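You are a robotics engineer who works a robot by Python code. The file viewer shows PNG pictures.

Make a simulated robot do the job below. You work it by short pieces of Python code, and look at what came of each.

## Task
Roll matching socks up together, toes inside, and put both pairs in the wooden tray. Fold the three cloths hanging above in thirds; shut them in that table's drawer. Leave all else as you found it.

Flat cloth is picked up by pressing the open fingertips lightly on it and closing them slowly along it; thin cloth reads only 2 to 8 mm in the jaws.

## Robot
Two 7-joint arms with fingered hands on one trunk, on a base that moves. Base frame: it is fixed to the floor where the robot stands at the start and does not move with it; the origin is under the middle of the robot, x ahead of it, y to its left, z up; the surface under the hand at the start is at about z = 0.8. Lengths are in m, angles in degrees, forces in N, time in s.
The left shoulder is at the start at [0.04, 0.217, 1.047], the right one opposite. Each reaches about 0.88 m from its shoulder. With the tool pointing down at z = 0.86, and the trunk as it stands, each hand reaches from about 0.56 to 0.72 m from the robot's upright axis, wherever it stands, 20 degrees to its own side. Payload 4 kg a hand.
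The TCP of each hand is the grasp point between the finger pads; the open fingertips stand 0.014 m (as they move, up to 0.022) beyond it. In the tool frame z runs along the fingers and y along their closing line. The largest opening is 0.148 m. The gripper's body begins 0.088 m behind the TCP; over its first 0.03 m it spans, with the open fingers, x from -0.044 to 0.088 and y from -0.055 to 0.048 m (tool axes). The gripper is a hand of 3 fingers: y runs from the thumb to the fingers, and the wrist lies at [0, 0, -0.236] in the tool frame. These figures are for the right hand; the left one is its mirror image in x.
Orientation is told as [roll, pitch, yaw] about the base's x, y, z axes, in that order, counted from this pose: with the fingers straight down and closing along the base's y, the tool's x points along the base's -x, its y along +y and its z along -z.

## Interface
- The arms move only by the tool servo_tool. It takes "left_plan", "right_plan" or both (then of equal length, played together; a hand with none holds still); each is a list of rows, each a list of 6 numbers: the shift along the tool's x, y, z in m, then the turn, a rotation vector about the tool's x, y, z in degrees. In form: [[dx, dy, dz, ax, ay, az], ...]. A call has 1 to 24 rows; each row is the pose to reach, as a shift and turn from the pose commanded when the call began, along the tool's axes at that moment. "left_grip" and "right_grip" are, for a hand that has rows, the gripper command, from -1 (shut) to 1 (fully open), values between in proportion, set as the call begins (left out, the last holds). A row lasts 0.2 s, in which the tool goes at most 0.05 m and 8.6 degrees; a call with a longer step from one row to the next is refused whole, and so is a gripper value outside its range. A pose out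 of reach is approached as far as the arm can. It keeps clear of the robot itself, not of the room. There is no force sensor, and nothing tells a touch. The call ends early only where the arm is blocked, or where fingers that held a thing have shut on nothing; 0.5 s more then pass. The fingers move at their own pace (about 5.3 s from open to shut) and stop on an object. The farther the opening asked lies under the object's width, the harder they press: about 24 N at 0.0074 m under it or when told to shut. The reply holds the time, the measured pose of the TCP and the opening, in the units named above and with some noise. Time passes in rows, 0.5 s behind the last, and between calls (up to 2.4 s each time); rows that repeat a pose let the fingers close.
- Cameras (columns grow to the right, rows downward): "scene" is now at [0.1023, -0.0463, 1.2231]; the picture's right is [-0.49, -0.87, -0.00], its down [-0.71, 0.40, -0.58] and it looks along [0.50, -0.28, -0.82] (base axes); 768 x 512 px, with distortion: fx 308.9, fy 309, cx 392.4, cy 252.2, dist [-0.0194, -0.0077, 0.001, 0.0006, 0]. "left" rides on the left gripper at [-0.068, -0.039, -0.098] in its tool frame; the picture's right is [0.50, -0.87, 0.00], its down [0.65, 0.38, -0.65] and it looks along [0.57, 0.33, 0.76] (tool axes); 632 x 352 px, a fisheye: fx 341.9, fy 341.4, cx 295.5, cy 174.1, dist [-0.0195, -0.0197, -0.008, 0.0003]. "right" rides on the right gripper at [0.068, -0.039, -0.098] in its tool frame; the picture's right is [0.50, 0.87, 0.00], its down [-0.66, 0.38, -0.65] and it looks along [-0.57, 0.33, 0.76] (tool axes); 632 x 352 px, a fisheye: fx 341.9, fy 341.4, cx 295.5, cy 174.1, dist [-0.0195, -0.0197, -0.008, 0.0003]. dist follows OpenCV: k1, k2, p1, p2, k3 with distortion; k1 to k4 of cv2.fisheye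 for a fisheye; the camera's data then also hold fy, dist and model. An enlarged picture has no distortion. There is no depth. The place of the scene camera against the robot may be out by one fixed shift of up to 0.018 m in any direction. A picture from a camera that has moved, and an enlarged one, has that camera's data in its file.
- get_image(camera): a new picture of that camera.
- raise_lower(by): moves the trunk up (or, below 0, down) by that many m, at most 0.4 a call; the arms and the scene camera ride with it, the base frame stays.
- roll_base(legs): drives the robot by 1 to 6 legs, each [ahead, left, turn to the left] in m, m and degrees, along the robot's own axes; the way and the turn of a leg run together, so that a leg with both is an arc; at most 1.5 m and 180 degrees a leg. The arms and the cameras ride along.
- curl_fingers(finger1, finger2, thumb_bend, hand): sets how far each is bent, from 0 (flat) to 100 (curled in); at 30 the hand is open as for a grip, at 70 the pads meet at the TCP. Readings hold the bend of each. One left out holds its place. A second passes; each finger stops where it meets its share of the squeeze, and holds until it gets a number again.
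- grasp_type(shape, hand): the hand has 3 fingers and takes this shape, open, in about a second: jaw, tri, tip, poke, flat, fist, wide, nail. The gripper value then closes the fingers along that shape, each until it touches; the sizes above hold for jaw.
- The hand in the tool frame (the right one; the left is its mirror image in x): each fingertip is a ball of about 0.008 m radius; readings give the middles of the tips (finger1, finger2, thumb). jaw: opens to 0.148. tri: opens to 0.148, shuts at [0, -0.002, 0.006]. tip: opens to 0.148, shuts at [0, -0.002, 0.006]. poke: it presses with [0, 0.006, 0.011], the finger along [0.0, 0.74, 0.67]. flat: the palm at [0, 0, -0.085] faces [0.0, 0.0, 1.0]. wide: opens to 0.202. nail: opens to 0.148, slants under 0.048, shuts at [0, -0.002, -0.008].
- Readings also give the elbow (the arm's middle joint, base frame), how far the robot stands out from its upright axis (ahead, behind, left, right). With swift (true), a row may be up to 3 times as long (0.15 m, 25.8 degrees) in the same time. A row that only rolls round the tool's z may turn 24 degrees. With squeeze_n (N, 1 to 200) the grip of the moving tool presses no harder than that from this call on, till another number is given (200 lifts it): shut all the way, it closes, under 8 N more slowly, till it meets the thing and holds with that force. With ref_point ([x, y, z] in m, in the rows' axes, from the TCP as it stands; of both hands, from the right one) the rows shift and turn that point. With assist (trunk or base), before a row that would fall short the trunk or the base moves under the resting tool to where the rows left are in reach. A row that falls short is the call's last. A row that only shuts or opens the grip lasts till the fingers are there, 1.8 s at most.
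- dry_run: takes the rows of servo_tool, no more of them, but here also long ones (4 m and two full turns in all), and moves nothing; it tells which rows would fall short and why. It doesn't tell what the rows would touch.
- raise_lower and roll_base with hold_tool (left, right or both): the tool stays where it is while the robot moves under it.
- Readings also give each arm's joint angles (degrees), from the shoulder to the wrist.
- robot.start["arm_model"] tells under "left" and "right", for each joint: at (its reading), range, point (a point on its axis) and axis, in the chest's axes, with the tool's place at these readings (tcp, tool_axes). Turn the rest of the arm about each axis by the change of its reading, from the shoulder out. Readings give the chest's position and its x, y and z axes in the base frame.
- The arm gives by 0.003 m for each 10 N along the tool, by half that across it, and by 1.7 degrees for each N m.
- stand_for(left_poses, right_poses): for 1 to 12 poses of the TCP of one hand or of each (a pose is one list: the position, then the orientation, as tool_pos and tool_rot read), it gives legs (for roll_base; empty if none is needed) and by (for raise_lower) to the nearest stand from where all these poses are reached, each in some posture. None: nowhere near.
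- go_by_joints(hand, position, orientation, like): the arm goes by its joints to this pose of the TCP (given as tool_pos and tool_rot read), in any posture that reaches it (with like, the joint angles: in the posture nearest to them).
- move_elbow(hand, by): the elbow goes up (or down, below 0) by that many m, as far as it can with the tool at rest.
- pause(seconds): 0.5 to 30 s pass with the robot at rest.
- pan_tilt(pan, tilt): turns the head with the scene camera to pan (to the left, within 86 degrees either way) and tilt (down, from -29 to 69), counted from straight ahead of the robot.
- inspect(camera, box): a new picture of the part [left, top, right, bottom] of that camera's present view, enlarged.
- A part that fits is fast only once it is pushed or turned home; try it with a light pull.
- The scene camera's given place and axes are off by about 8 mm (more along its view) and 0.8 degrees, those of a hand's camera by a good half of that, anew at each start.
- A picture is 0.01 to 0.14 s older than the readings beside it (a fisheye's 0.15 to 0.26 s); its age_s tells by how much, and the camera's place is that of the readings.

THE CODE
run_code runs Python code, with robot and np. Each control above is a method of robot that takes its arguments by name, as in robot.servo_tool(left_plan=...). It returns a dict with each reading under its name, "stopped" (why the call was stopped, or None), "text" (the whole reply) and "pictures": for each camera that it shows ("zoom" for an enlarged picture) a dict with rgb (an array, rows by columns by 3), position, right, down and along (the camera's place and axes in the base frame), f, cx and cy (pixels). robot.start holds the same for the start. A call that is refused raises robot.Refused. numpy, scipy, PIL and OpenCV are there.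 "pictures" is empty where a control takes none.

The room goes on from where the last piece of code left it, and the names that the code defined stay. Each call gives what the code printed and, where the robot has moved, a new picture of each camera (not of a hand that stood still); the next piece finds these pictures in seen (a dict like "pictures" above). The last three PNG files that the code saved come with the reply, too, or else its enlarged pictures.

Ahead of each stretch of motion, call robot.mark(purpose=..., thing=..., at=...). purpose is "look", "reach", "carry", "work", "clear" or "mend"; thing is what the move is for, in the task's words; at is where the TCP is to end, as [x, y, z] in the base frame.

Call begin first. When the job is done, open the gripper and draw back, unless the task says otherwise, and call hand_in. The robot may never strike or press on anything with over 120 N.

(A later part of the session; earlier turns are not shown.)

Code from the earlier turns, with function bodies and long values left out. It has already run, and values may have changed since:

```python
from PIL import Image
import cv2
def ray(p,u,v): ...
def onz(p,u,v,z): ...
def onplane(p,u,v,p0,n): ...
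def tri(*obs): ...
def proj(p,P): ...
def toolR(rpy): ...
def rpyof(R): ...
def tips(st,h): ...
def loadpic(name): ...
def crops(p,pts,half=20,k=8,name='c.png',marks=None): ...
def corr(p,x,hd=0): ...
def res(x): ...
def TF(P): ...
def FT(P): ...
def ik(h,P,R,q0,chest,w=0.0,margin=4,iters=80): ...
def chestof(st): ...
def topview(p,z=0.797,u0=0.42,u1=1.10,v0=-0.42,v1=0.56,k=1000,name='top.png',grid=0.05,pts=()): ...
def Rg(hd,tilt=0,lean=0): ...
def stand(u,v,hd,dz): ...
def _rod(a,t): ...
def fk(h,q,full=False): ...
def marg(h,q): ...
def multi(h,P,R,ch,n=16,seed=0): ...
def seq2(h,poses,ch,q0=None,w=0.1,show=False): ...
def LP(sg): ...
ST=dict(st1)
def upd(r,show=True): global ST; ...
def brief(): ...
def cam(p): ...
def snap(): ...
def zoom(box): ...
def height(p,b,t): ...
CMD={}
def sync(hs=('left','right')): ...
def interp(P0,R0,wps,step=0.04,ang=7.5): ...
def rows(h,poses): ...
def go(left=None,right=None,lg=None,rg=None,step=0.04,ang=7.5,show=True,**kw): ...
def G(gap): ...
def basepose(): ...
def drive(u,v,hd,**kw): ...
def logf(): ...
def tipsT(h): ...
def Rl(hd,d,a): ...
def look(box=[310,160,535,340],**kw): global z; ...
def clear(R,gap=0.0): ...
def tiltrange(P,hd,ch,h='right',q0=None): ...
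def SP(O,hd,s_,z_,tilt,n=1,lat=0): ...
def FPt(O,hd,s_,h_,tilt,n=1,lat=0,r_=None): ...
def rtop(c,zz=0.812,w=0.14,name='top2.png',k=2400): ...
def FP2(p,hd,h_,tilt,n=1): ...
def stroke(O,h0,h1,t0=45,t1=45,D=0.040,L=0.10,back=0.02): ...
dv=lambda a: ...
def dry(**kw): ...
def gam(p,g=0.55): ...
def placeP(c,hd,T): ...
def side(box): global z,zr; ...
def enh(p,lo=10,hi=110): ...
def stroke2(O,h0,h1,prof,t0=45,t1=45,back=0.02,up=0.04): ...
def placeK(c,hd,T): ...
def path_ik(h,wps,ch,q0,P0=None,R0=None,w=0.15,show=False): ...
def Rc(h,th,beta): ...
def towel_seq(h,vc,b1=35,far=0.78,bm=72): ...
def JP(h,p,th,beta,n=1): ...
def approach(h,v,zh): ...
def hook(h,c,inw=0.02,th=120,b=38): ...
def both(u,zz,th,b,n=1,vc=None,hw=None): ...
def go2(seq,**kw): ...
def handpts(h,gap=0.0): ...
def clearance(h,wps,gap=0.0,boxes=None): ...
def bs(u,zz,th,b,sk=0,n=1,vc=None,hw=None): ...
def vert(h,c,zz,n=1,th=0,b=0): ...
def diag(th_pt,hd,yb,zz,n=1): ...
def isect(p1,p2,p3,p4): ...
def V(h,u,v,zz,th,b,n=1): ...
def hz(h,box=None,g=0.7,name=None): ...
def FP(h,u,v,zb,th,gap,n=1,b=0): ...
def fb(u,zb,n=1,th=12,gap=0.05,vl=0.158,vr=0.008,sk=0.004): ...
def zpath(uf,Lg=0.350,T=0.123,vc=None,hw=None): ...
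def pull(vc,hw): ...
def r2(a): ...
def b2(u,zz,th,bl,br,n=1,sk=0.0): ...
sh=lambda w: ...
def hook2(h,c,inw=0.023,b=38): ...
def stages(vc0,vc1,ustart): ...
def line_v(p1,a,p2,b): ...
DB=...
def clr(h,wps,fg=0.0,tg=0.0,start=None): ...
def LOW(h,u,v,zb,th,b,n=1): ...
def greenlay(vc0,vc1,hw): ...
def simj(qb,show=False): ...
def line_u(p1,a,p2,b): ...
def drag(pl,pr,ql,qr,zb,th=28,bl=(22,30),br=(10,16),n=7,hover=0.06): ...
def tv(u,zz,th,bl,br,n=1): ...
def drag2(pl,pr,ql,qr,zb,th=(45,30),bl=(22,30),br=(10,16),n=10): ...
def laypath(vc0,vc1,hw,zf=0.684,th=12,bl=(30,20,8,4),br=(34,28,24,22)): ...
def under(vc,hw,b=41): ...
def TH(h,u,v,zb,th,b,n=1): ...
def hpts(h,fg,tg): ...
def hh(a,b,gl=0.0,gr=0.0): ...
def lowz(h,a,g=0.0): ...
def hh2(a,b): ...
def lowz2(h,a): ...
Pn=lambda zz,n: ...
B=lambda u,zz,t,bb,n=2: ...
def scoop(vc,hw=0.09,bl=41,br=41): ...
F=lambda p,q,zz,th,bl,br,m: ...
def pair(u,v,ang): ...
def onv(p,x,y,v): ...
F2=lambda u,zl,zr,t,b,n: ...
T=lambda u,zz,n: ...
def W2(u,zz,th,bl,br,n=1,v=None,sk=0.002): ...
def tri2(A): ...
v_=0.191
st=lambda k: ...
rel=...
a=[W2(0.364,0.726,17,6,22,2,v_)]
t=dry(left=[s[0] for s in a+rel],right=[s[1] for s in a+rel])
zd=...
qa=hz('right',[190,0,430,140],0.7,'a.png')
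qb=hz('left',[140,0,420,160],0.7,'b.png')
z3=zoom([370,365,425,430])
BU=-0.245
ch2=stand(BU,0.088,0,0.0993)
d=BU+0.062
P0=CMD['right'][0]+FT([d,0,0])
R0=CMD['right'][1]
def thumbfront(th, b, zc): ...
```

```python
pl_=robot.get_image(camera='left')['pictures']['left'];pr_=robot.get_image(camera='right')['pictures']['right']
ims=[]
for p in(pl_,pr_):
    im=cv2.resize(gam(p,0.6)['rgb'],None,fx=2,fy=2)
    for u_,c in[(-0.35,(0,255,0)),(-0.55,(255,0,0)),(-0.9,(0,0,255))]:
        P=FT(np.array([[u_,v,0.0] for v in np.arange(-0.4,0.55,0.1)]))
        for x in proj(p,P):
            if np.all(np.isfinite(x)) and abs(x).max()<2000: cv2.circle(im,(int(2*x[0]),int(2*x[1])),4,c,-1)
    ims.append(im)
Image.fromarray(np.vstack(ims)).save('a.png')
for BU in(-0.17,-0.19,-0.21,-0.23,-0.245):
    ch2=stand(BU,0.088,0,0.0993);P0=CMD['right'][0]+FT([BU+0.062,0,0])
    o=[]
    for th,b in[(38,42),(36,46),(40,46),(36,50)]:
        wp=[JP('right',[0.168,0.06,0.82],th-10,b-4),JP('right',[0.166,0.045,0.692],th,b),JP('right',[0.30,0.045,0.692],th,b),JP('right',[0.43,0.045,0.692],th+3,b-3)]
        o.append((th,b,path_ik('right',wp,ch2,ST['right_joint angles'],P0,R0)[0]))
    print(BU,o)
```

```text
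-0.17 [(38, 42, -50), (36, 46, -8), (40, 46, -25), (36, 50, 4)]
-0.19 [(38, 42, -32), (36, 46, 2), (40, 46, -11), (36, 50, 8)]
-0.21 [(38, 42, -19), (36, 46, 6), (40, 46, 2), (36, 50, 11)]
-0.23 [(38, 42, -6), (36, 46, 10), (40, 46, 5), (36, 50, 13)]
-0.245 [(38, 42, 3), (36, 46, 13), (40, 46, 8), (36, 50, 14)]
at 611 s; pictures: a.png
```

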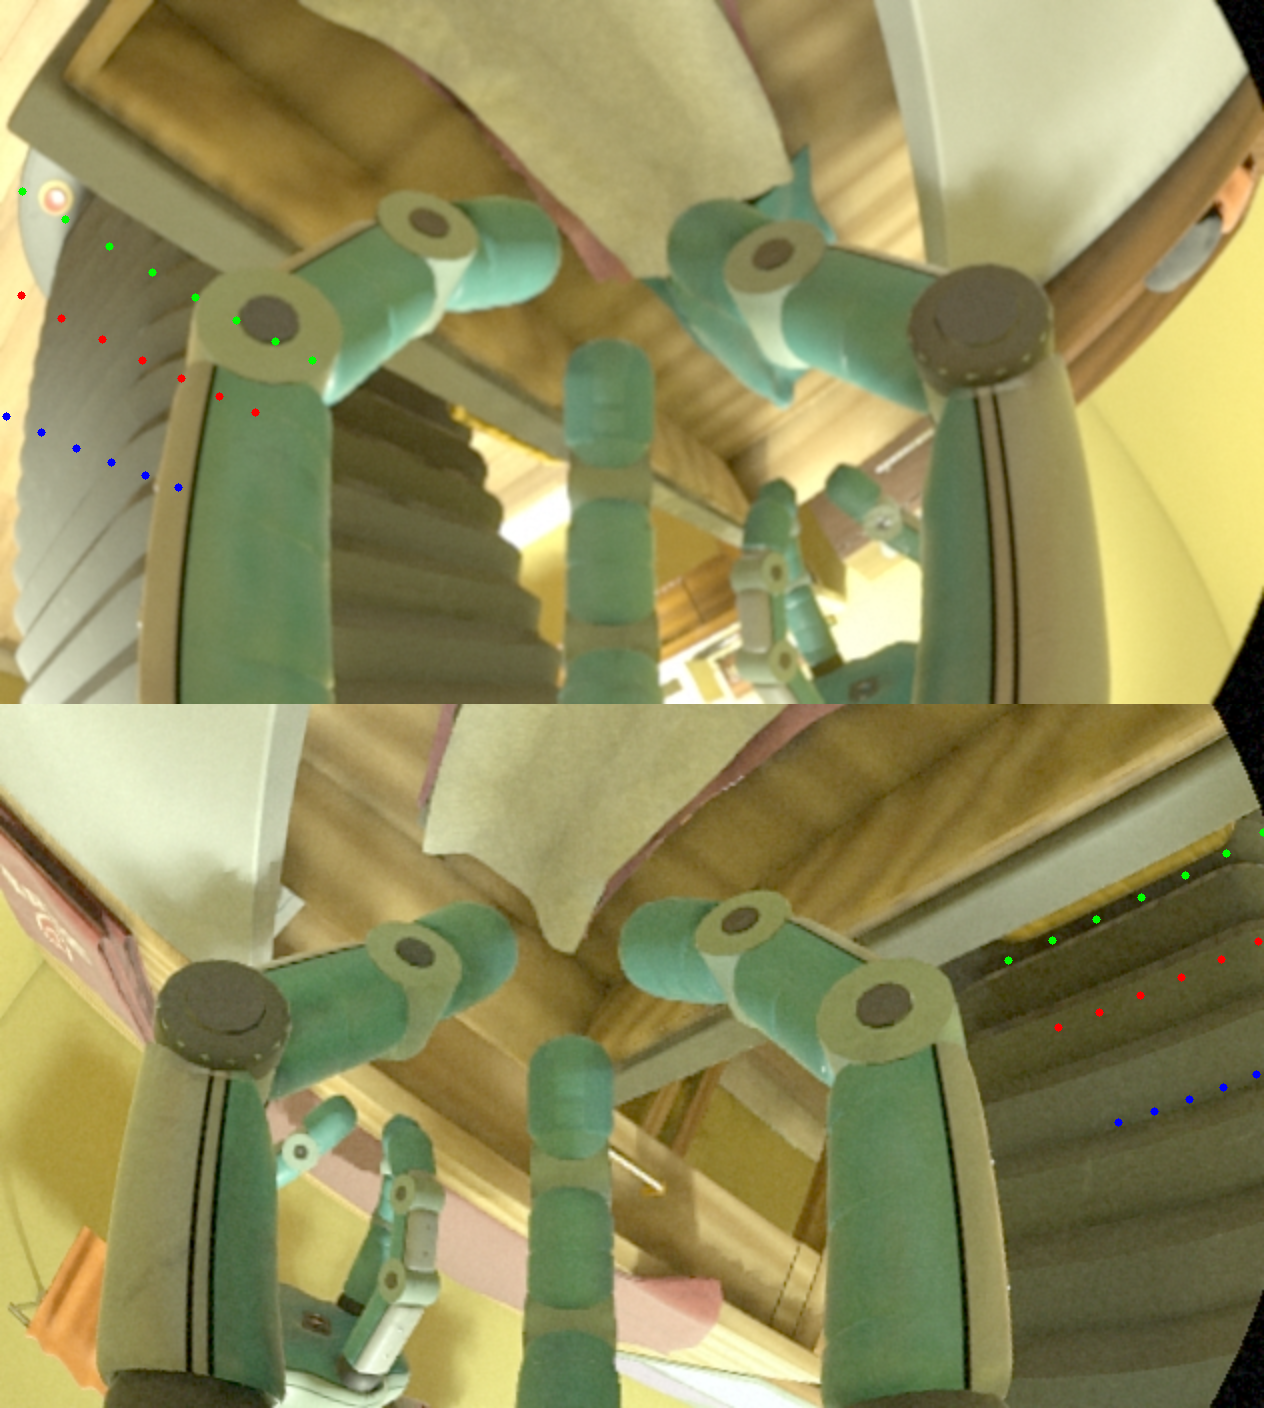

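```python
robot.mark(purpose='reach',thing='drawer',at=list(FT([0.166,0.045,0.692])))
r=drive(-0.225,0.088,0)
zd=zoom([230,270,560,430]);Image.fromarray(gam(zd,0.75)['rgb']).resize((1400,int(1400*zd['rgb'].shape[0]/zd['rgb'].shape[1]))).save('a.png')
topview(gam(zd,0.7),z=0.72,u0=0.15,u1=0.50,v0=-0.32,v1=0.40,k=1800,name='b.png',grid=0.05)
```

```text
t 613.6 stopped None base [-0.221  0.085] -0.4 chest z 1.1453
  left [0.1837 0.2824 0.876 ] [-15.0, 19.6, 47.8] gap 0.0236 [64.0, 64.0, 63.0] q [  55   60  -58  134 -134   93   38] el [-0.    0.6   1.04]
  right [0.1791 0.0966 0.8759] [-15.6, -26.8, 60.1] gap 0.0241 [64.0, 63.0, 63.0] q [  65   29  -75  130 -149   94   63] el [ 0.12 -0.28  1.01]
at 614 s; pictures: scene, right, left, a.png, b.png
```

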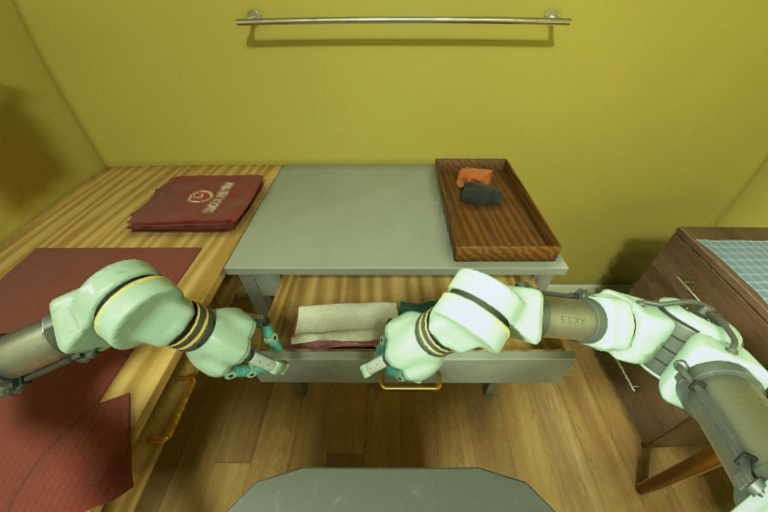

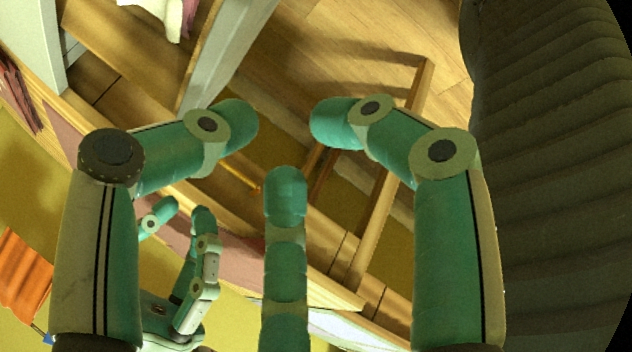

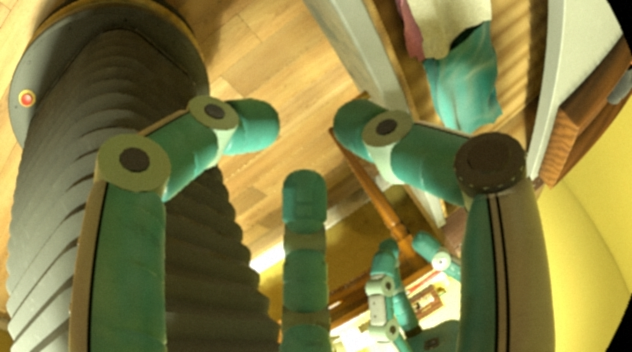

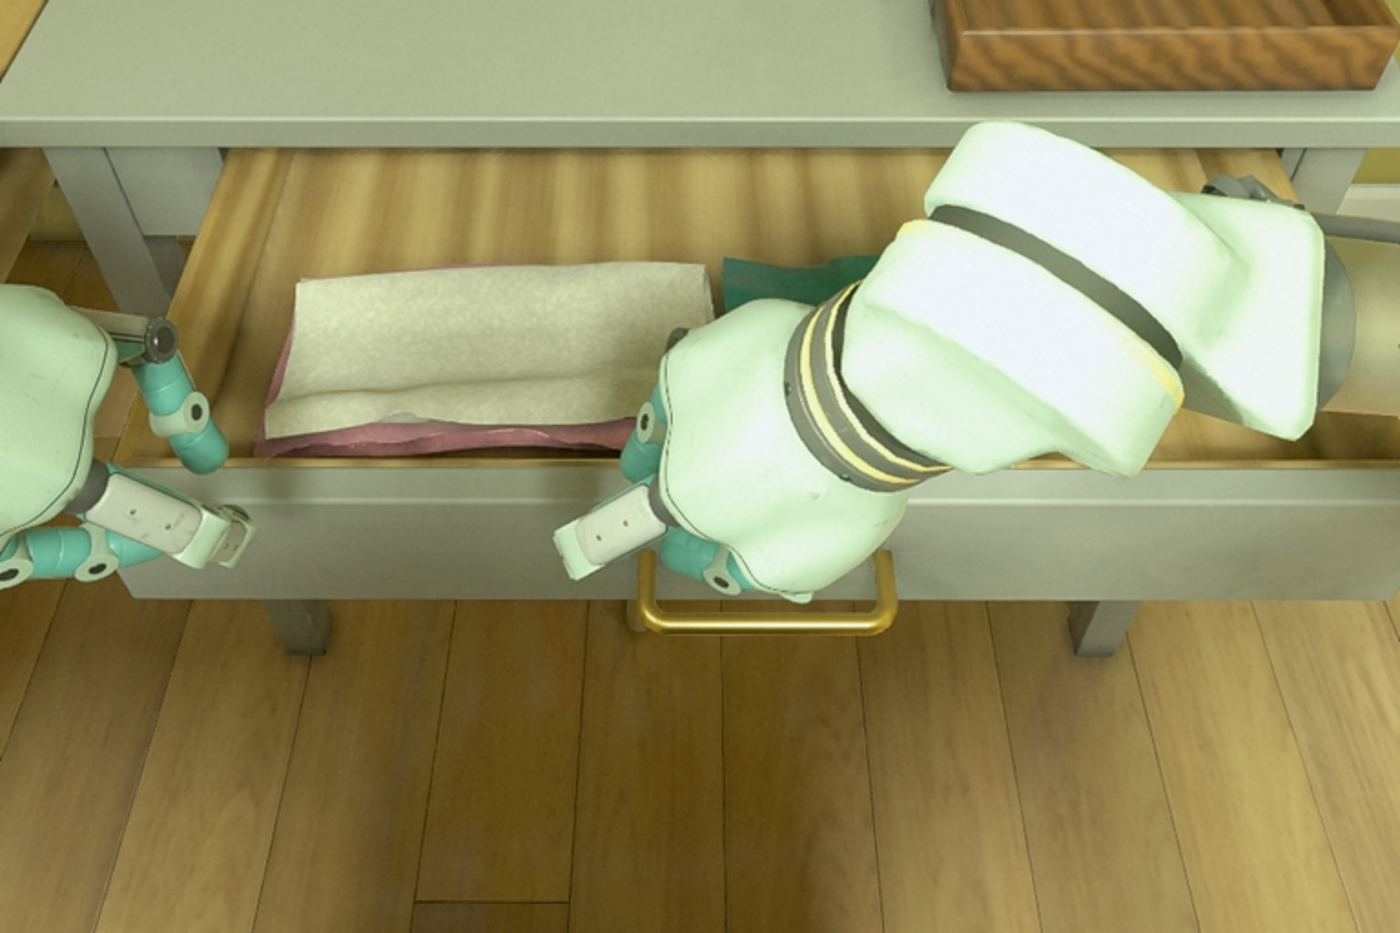

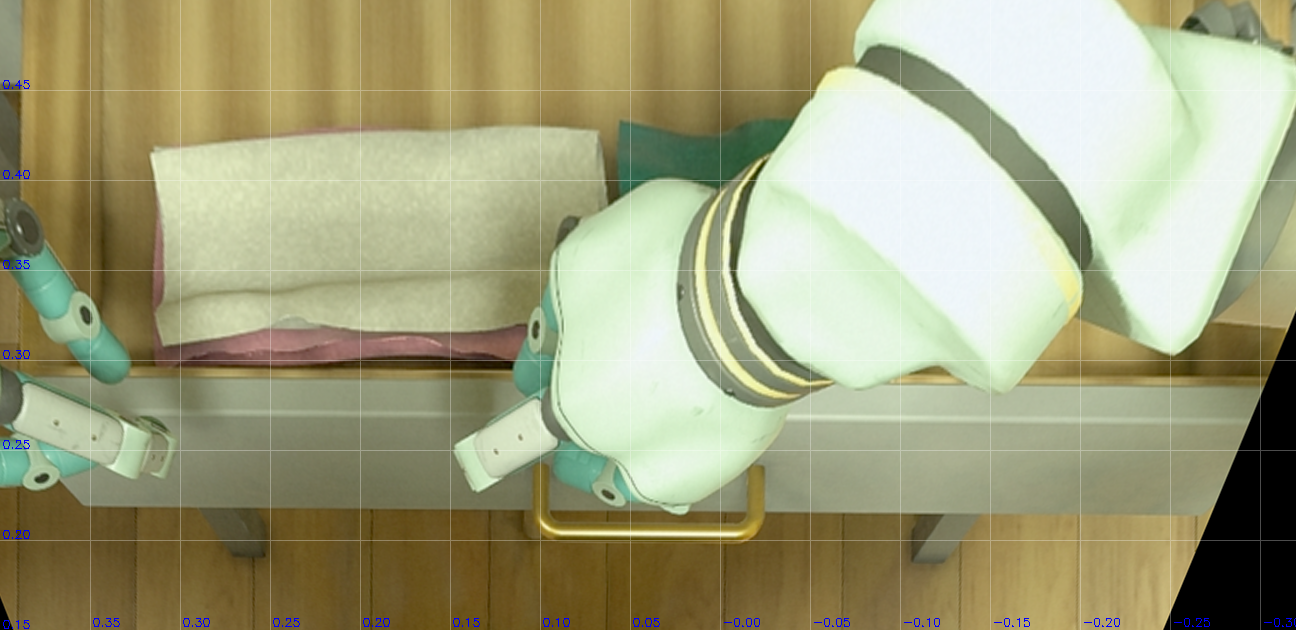

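```python
TH_,B_=37,45
print([thumbfront(TH_,B_,zc) for zc in(0.685,0.692,0.70)])
DB0=dict(DB);DB['handle']=([0.198,-0.026,0.714],[0.241,0.106,0.726])
ap=[JP('right',[0.162,0.075,0.80],24,38,3),JP('right',[0.155,0.06,0.72],34,45,3),JP('right',[0.160,0.06,0.693],TH_,B_,2)]
print(clr('right',ap,0.012,0.012))
push=[JP('right',[0.30,0.06,0.693],TH_,B_,10),JP('right',[0.415,0.06,0.693],TH_+2,B_-3,9)]
dry(right=ap+push)
e=JP('right',[0.43,0.06,0.693],TH_+2,B_-3)
DBs=dict(DB);DB.clear();DB.update({'top':DBs['top'],'face':([0.494,-0.305,0.66],[0.52,0.385,0.772]),'tray':DBs['tray']})
print('end',clr('right',[e],0,0,(FT(push[0][0]),push[0][1])),thumbfront(TH_+2,B_-3,0.693))
DB.clear();DB.update(DBs)
ch=(np.array(ST['chest position']),np.array(ST['chest axes']).T);print(path_ik('right',ap+push+[e],ch,ST['right_joint angles']))
```

```text
[(0.035, (1, 0, 0.5), -10), (0.034, (1, 0, 0.2), -9), (0.0326, (2, 1, 1.0), -19)]
{'handle': 0.006}
['every row is in reach']
end {'top': 0.018, 'face': 0.028} (0.0323, (1, 0, 0.1), -8)
(-5, array([ 48,  20, -64,  58, -99,  34, -16]), np.float64(0.85))
at 614 s; pictures: scene
```

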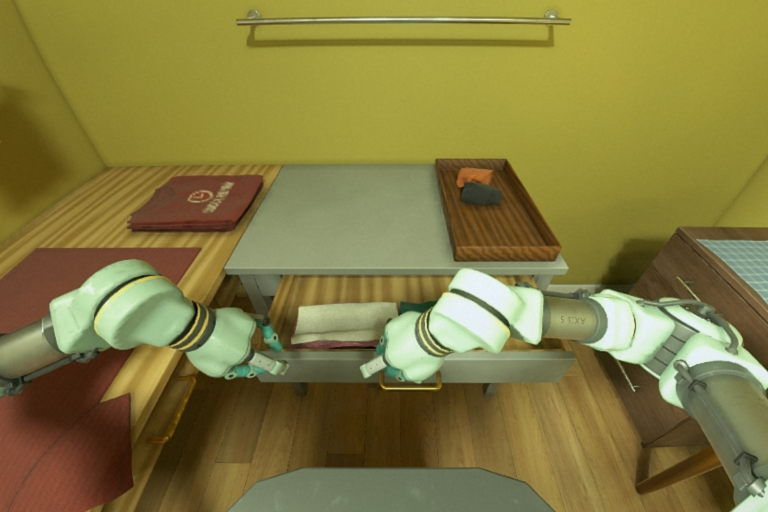

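```python
ap=[JP('right',[0.162,0.07,0.80],22,40,3),JP('right',[0.153,0.055,0.725],31,47,3),JP('right',[0.158,0.055,0.694],34,48,2)]
push=[JP('right',[0.174,0.055,0.693],35,48,3),JP('right',[0.20,0.055,0.693],36,47,2),JP('right',[0.38,0.055,0.693],39,42,10),JP('right',[0.408,0.055,0.693],39,42,3)]
print(clr('right',ap,0.012,0.012),path_ik('right',ap+push,ch,ST['right_joint angles']))
t=dry(right=ap+push);assert 'every row' in t
robot.mark(purpose='reach',thing='drawer',at=list(FT(ap[-1][0])))
go(right=ap,rg=G(0.001),show=False)
robot.mark(purpose='work',thing='drawer',at=list(FT(JP('right',[0.428,0.055,0.693],39,42)[0])))
r=go(right=push)
zd=zoom([220,230,580,350]);Image.fromarray(gam(zd,0.75)['rgb']).resize((1400,int(1400*zd['rgb'].shape[0]/zd['rgb'].shape[1]))).save('a.png')
```

```text
{'handle': 0.006} (8, array([  45,   23,  -65,   66, -105,   32,   -8]), np.float64(0.86))
['every row is in reach']
t 619.9 stopped None base [-0.221  0.085] -0.4 chest z 1.1456
  left [0.1825 0.2819 0.8769] [-15.1, 19.5, 47.8] gap 0.0236 [64.0, 64.0, 63.0] q [  55   60  -58  134 -134   93   38] el [-0.    0.6   1.04]
  right [0.4019 0.0492 0.6962] [-47.7, -31.4, 82.7] gap 0.0017 [69.0, 70.0, 70.0] q [ 53  26 -82  68 -94  20   0] el [ 0.09 -0.27  0.94]
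  err {'right': array([-0.0064, -0.0018, -0.0028])}
at 620 s; pictures: scene, right, a.png
```

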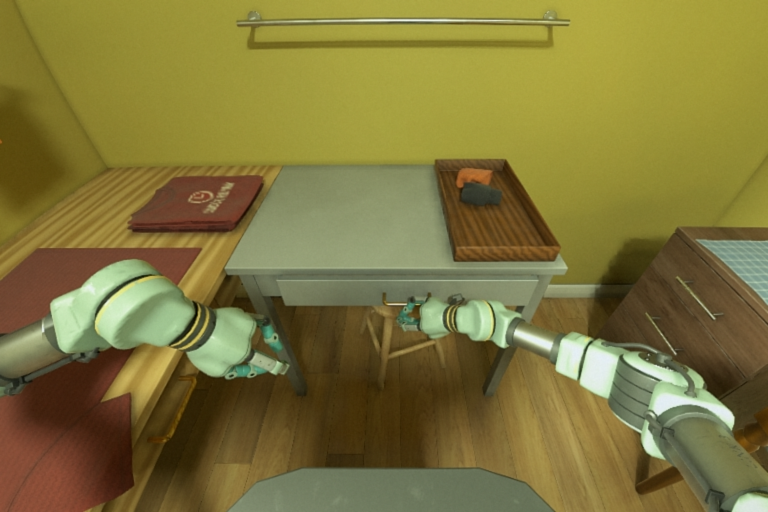

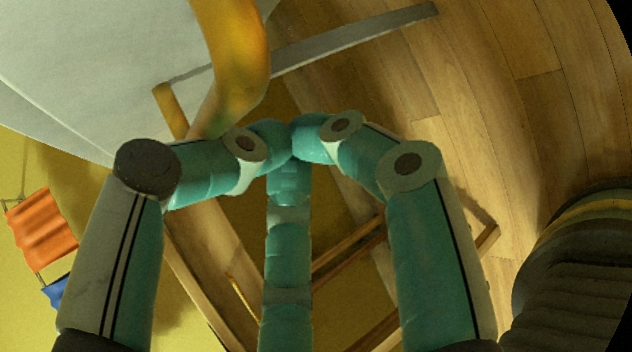

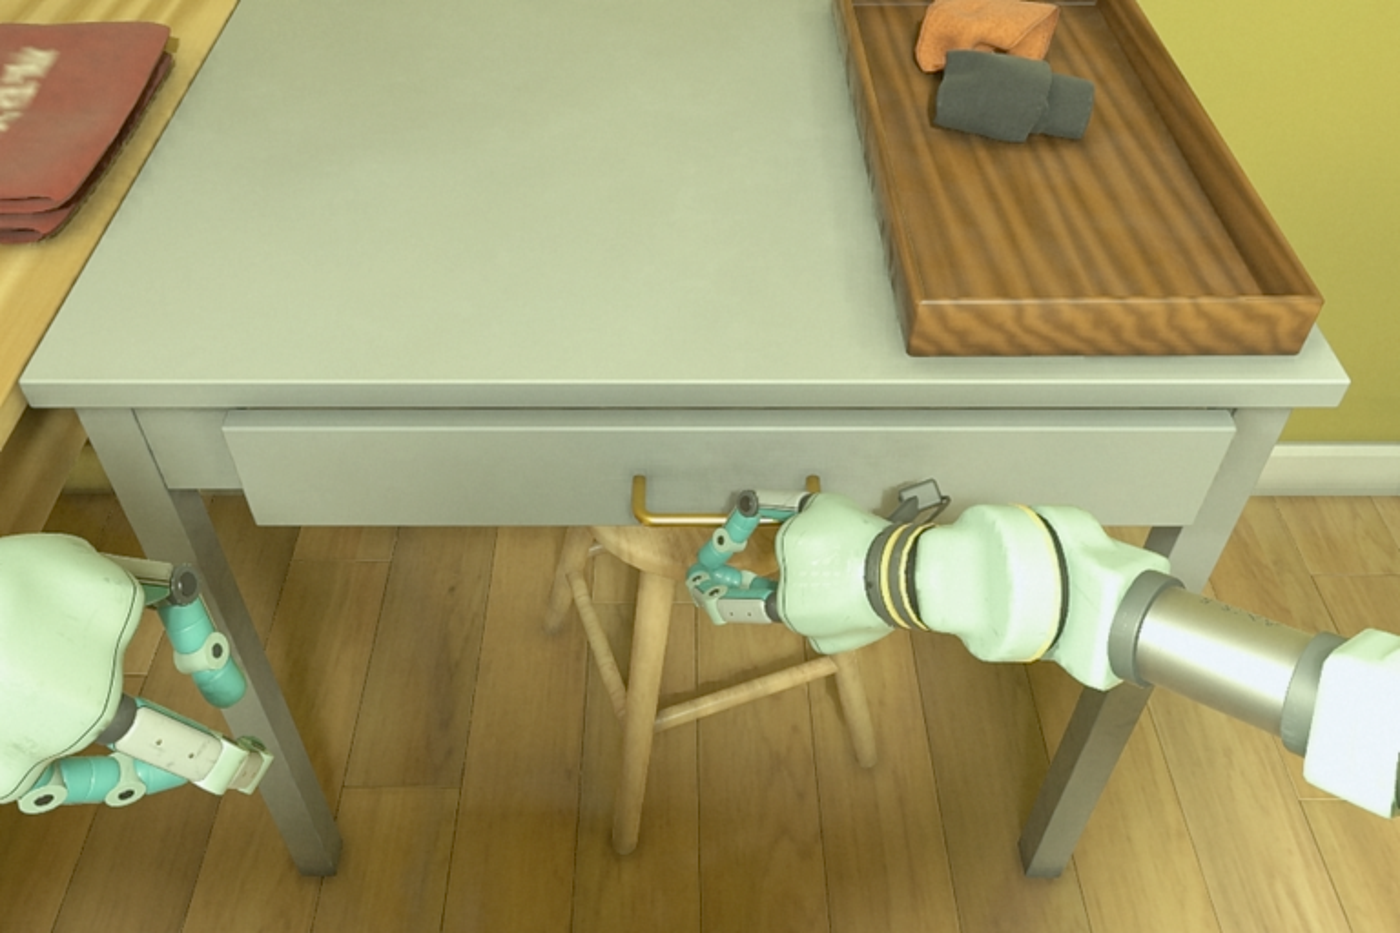

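```python
def baru():
    z=zoom([365,275,445,328]);raw=topview(z,z=0.72,u0=0.40,u1=0.52,v0=0.03,v1=0.13,k=6000,name='b.png',grid=0.01);return z
z=baru()
z4=zoom([245,255,315,320]);Image.fromarray(gam(z4,0.7)['rgb']).save('c.png')
```

```text
at 620 s; pictures: b.png, c.png
```

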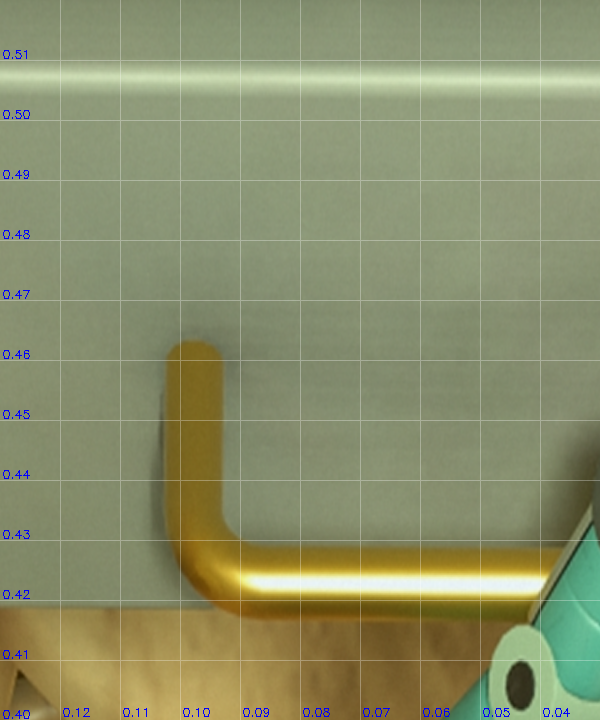

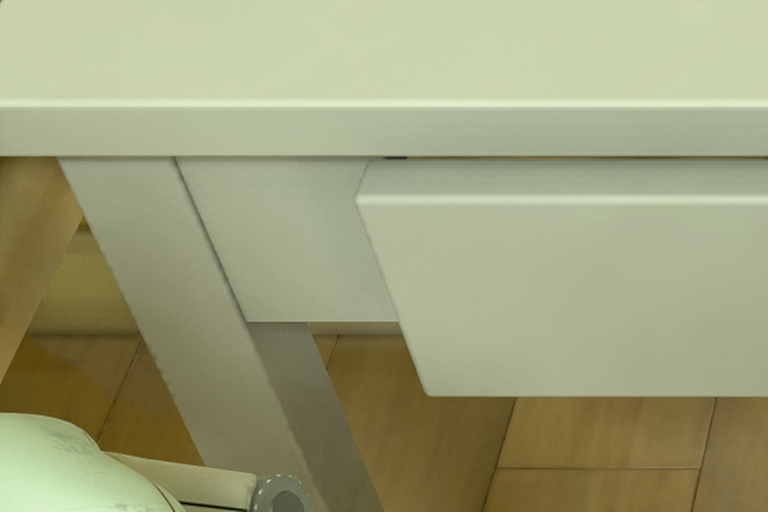

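```python
r=go(right=[JP('right',[0.436,0.055,0.693],39,42,3),JP('right',[0.443,0.055,0.693],39,42,2)])
z=baru()
z4=zoom([245,255,315,320]);Image.fromarray(gam(z4,0.7)['rgb']).save('c.png')
```

```text
t 621.6 stopped None base [-0.221  0.085] -0.4 chest z 1.1457
  left [0.1824 0.282  0.8769] [-15.1, 19.5, 47.8] gap 0.0236 [64.0, 64.0, 63.0] q [  55   60  -58  134 -134   93   38] el [-0.    0.6   1.04]
  right [0.4372 0.0494 0.6962] [-47.8, -31.4, 82.6] gap 0.003 [69.0, 69.0, 69.0] q [ 52  21 -75  56 -84  27 -20] el [ 0.1  -0.24  0.94]
  err {'right': array([-0.0061, -0.0016, -0.0028])}
at 622 s; pictures: scene, right, b.png, c.png
```

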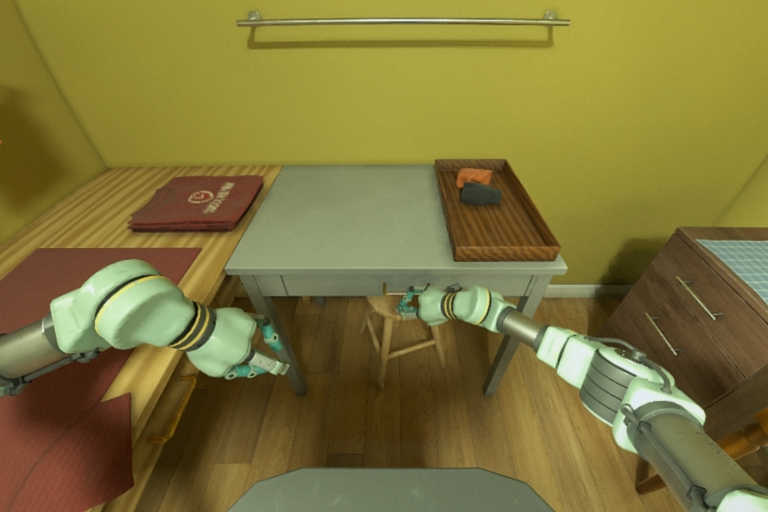

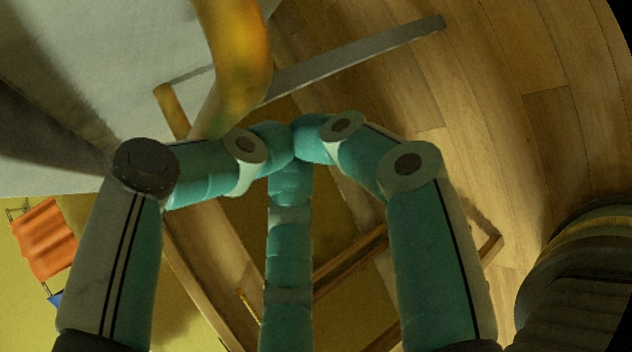

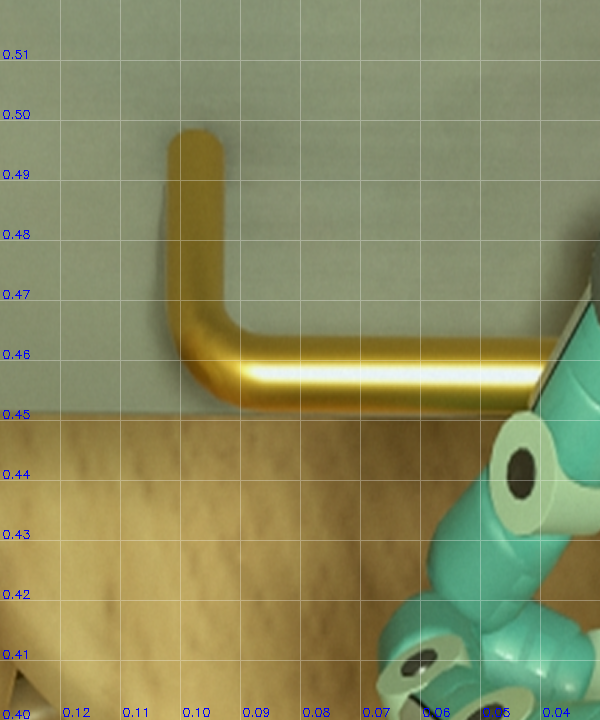

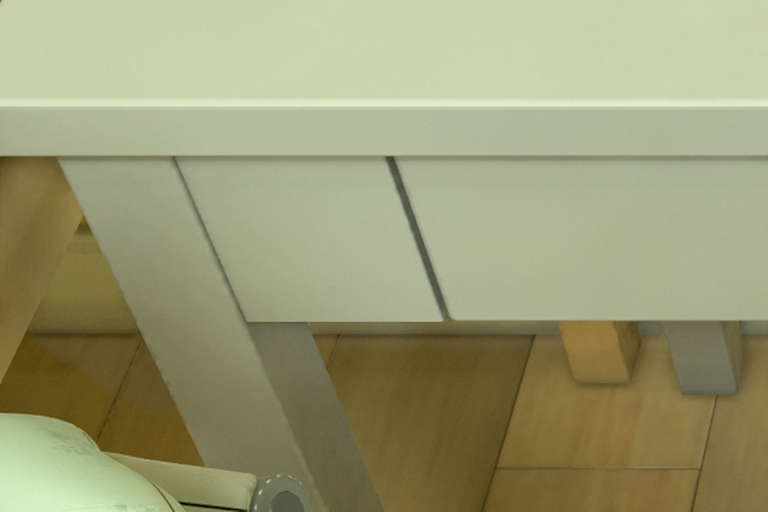

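```python
r=go(right=[JP('right',[0.446,0.055,0.693],39,42,2)])
z=baru()
z4=zoom([245,255,315,320]);Image.fromarray(gam(z4,0.7)['rgb']).save('c.png')
```

```text
t 622.3 stopped None base [-0.221  0.085] -0.4 chest z 1.1457
  left [0.182  0.282  0.8771] [-15.1, 19.5, 47.8] gap 0.0236 [64.0, 64.0, 63.0] q [  55   60  -58  134 -134   93   37] el [-0.    0.6   1.04]
  right [0.438  0.0498 0.6963] [-47.9, -31.4, 82.7] gap 0.0049 [69.0, 69.0, 69.0] q [ 52  20 -75  55 -83  28 -21] el [ 0.1  -0.23  0.94]
  err {'right': array([-0.0083, -0.0012, -0.0027])}
at 622 s; pictures: scene, b.png, c.png
```

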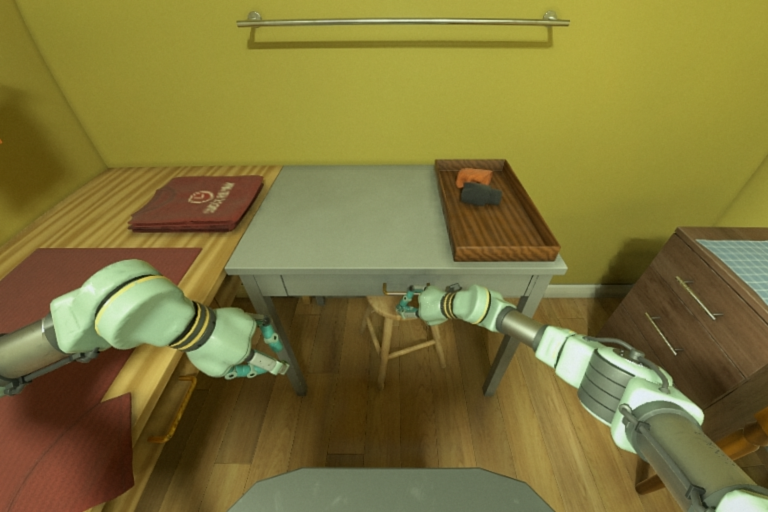

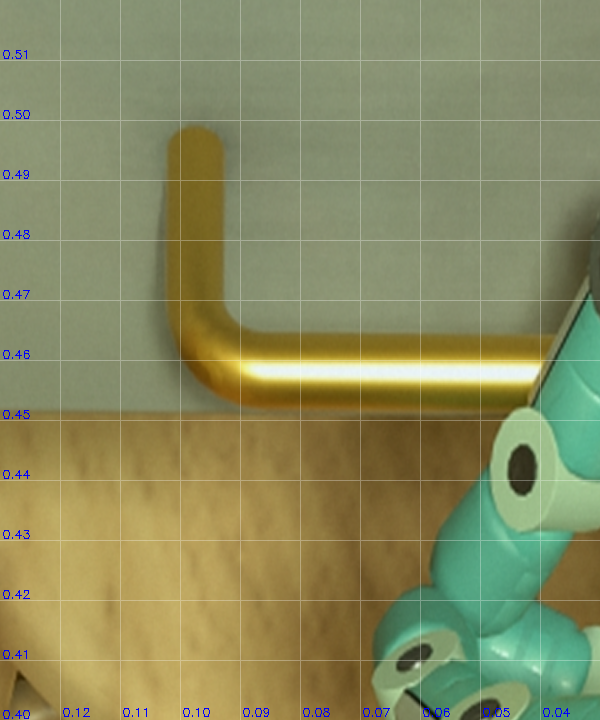

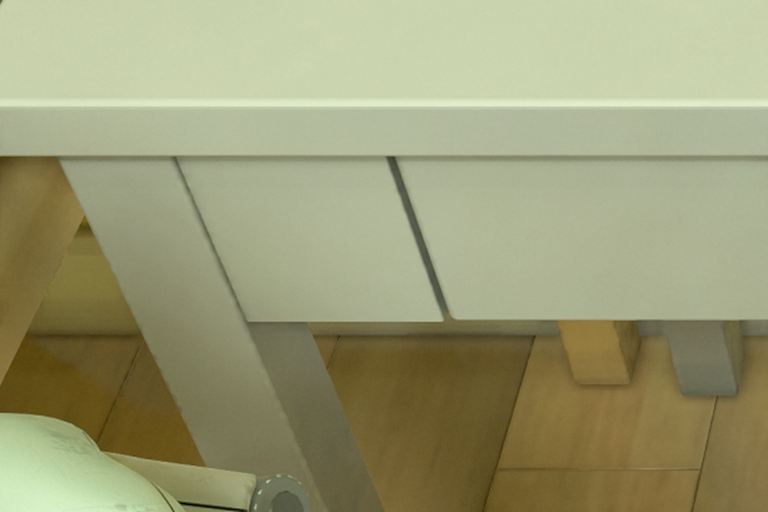

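```python
w1=[JP('right',[0.39,0.052,0.695],39,42,2)]
w2=[JP('right',[0.31,0.03,0.73],35,42,4),JP('right',[0.24,-0.03,0.82],24,38,6),JP('right',[0.22,-0.07,0.87],18,32,4)]
t=dry(right=w1+w2);assert 'every row' in t
robot.mark(purpose='clear',thing='drawer',at=list(FT(w2[-1][0])))
go(right=w1,show=False)
r=go(left=[(None,None,1)],right=w2,lg=1,rg=1)
z=baru()
zs=zoom([440,160,530,220]);Image.fromarray(gam(zs,0.7)['rgb']).save('a.png')
```

```text
['every row is in reach']
t 628.7 stopped None base [-0.221  0.085] -0.4 chest z 1.1458
  left [0.1832 0.2817 0.8766] [-15.0, 19.5, 47.8] gap 0.1474 [30.0, 30.0, 30.0] q [  55   60  -58  134 -134   93   38] el [-0.    0.6   1.04]
  right [ 0.2221 -0.0733  0.876 ] [-21.0, -30.2, 63.9] gap 0.148 [30.0, 30.0, 30.0] q [  68   60  -78  126 -121   63   42] el [ 0.01 -0.44  1.07]
  err {'left': array([-0.0005, -0.0008,  0.0006]), 'right': array([-0.0001, -0.0001, -0.0001])}
at 629 s; pictures: scene, right, left, b.png, a.png
```

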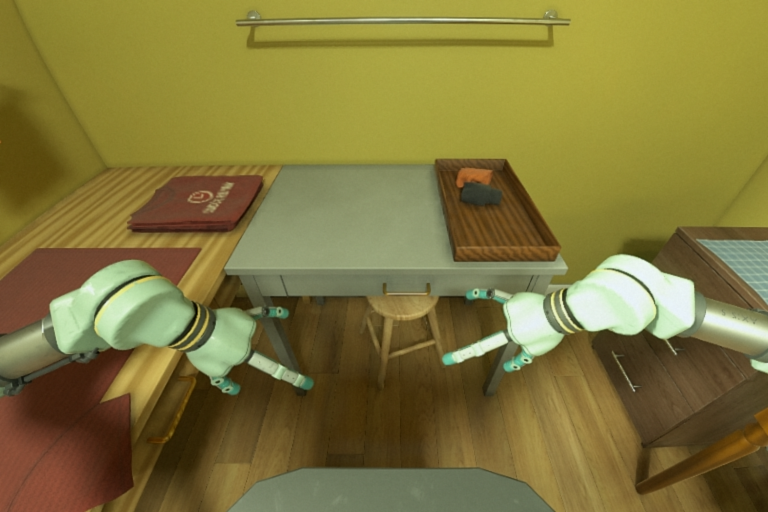

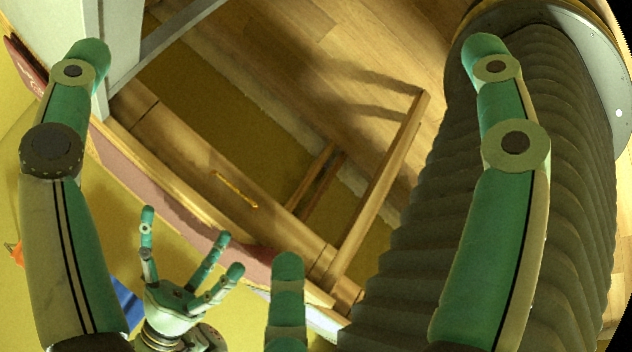

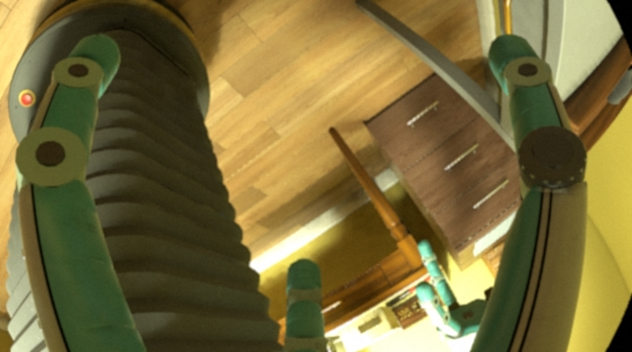

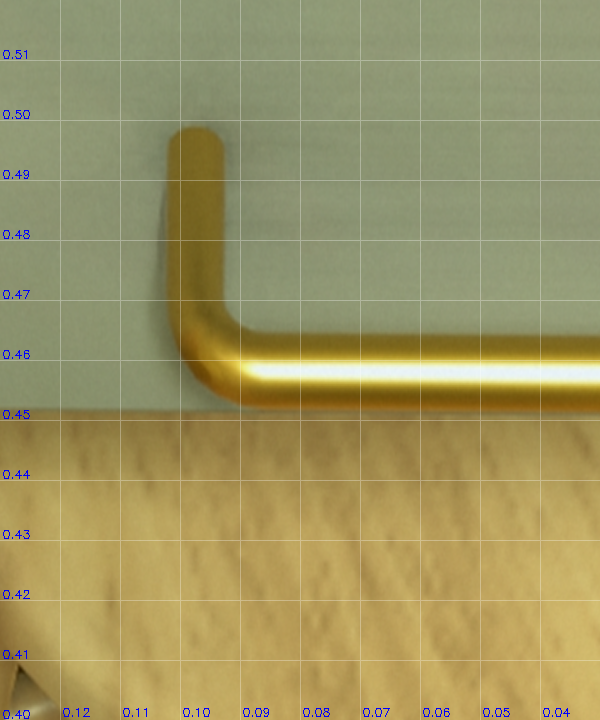

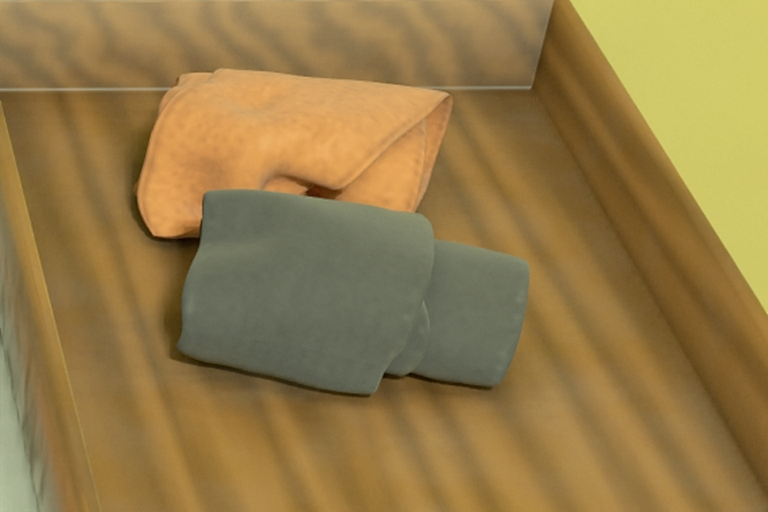

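Request:
hand_in()

```text
Handed in.
```

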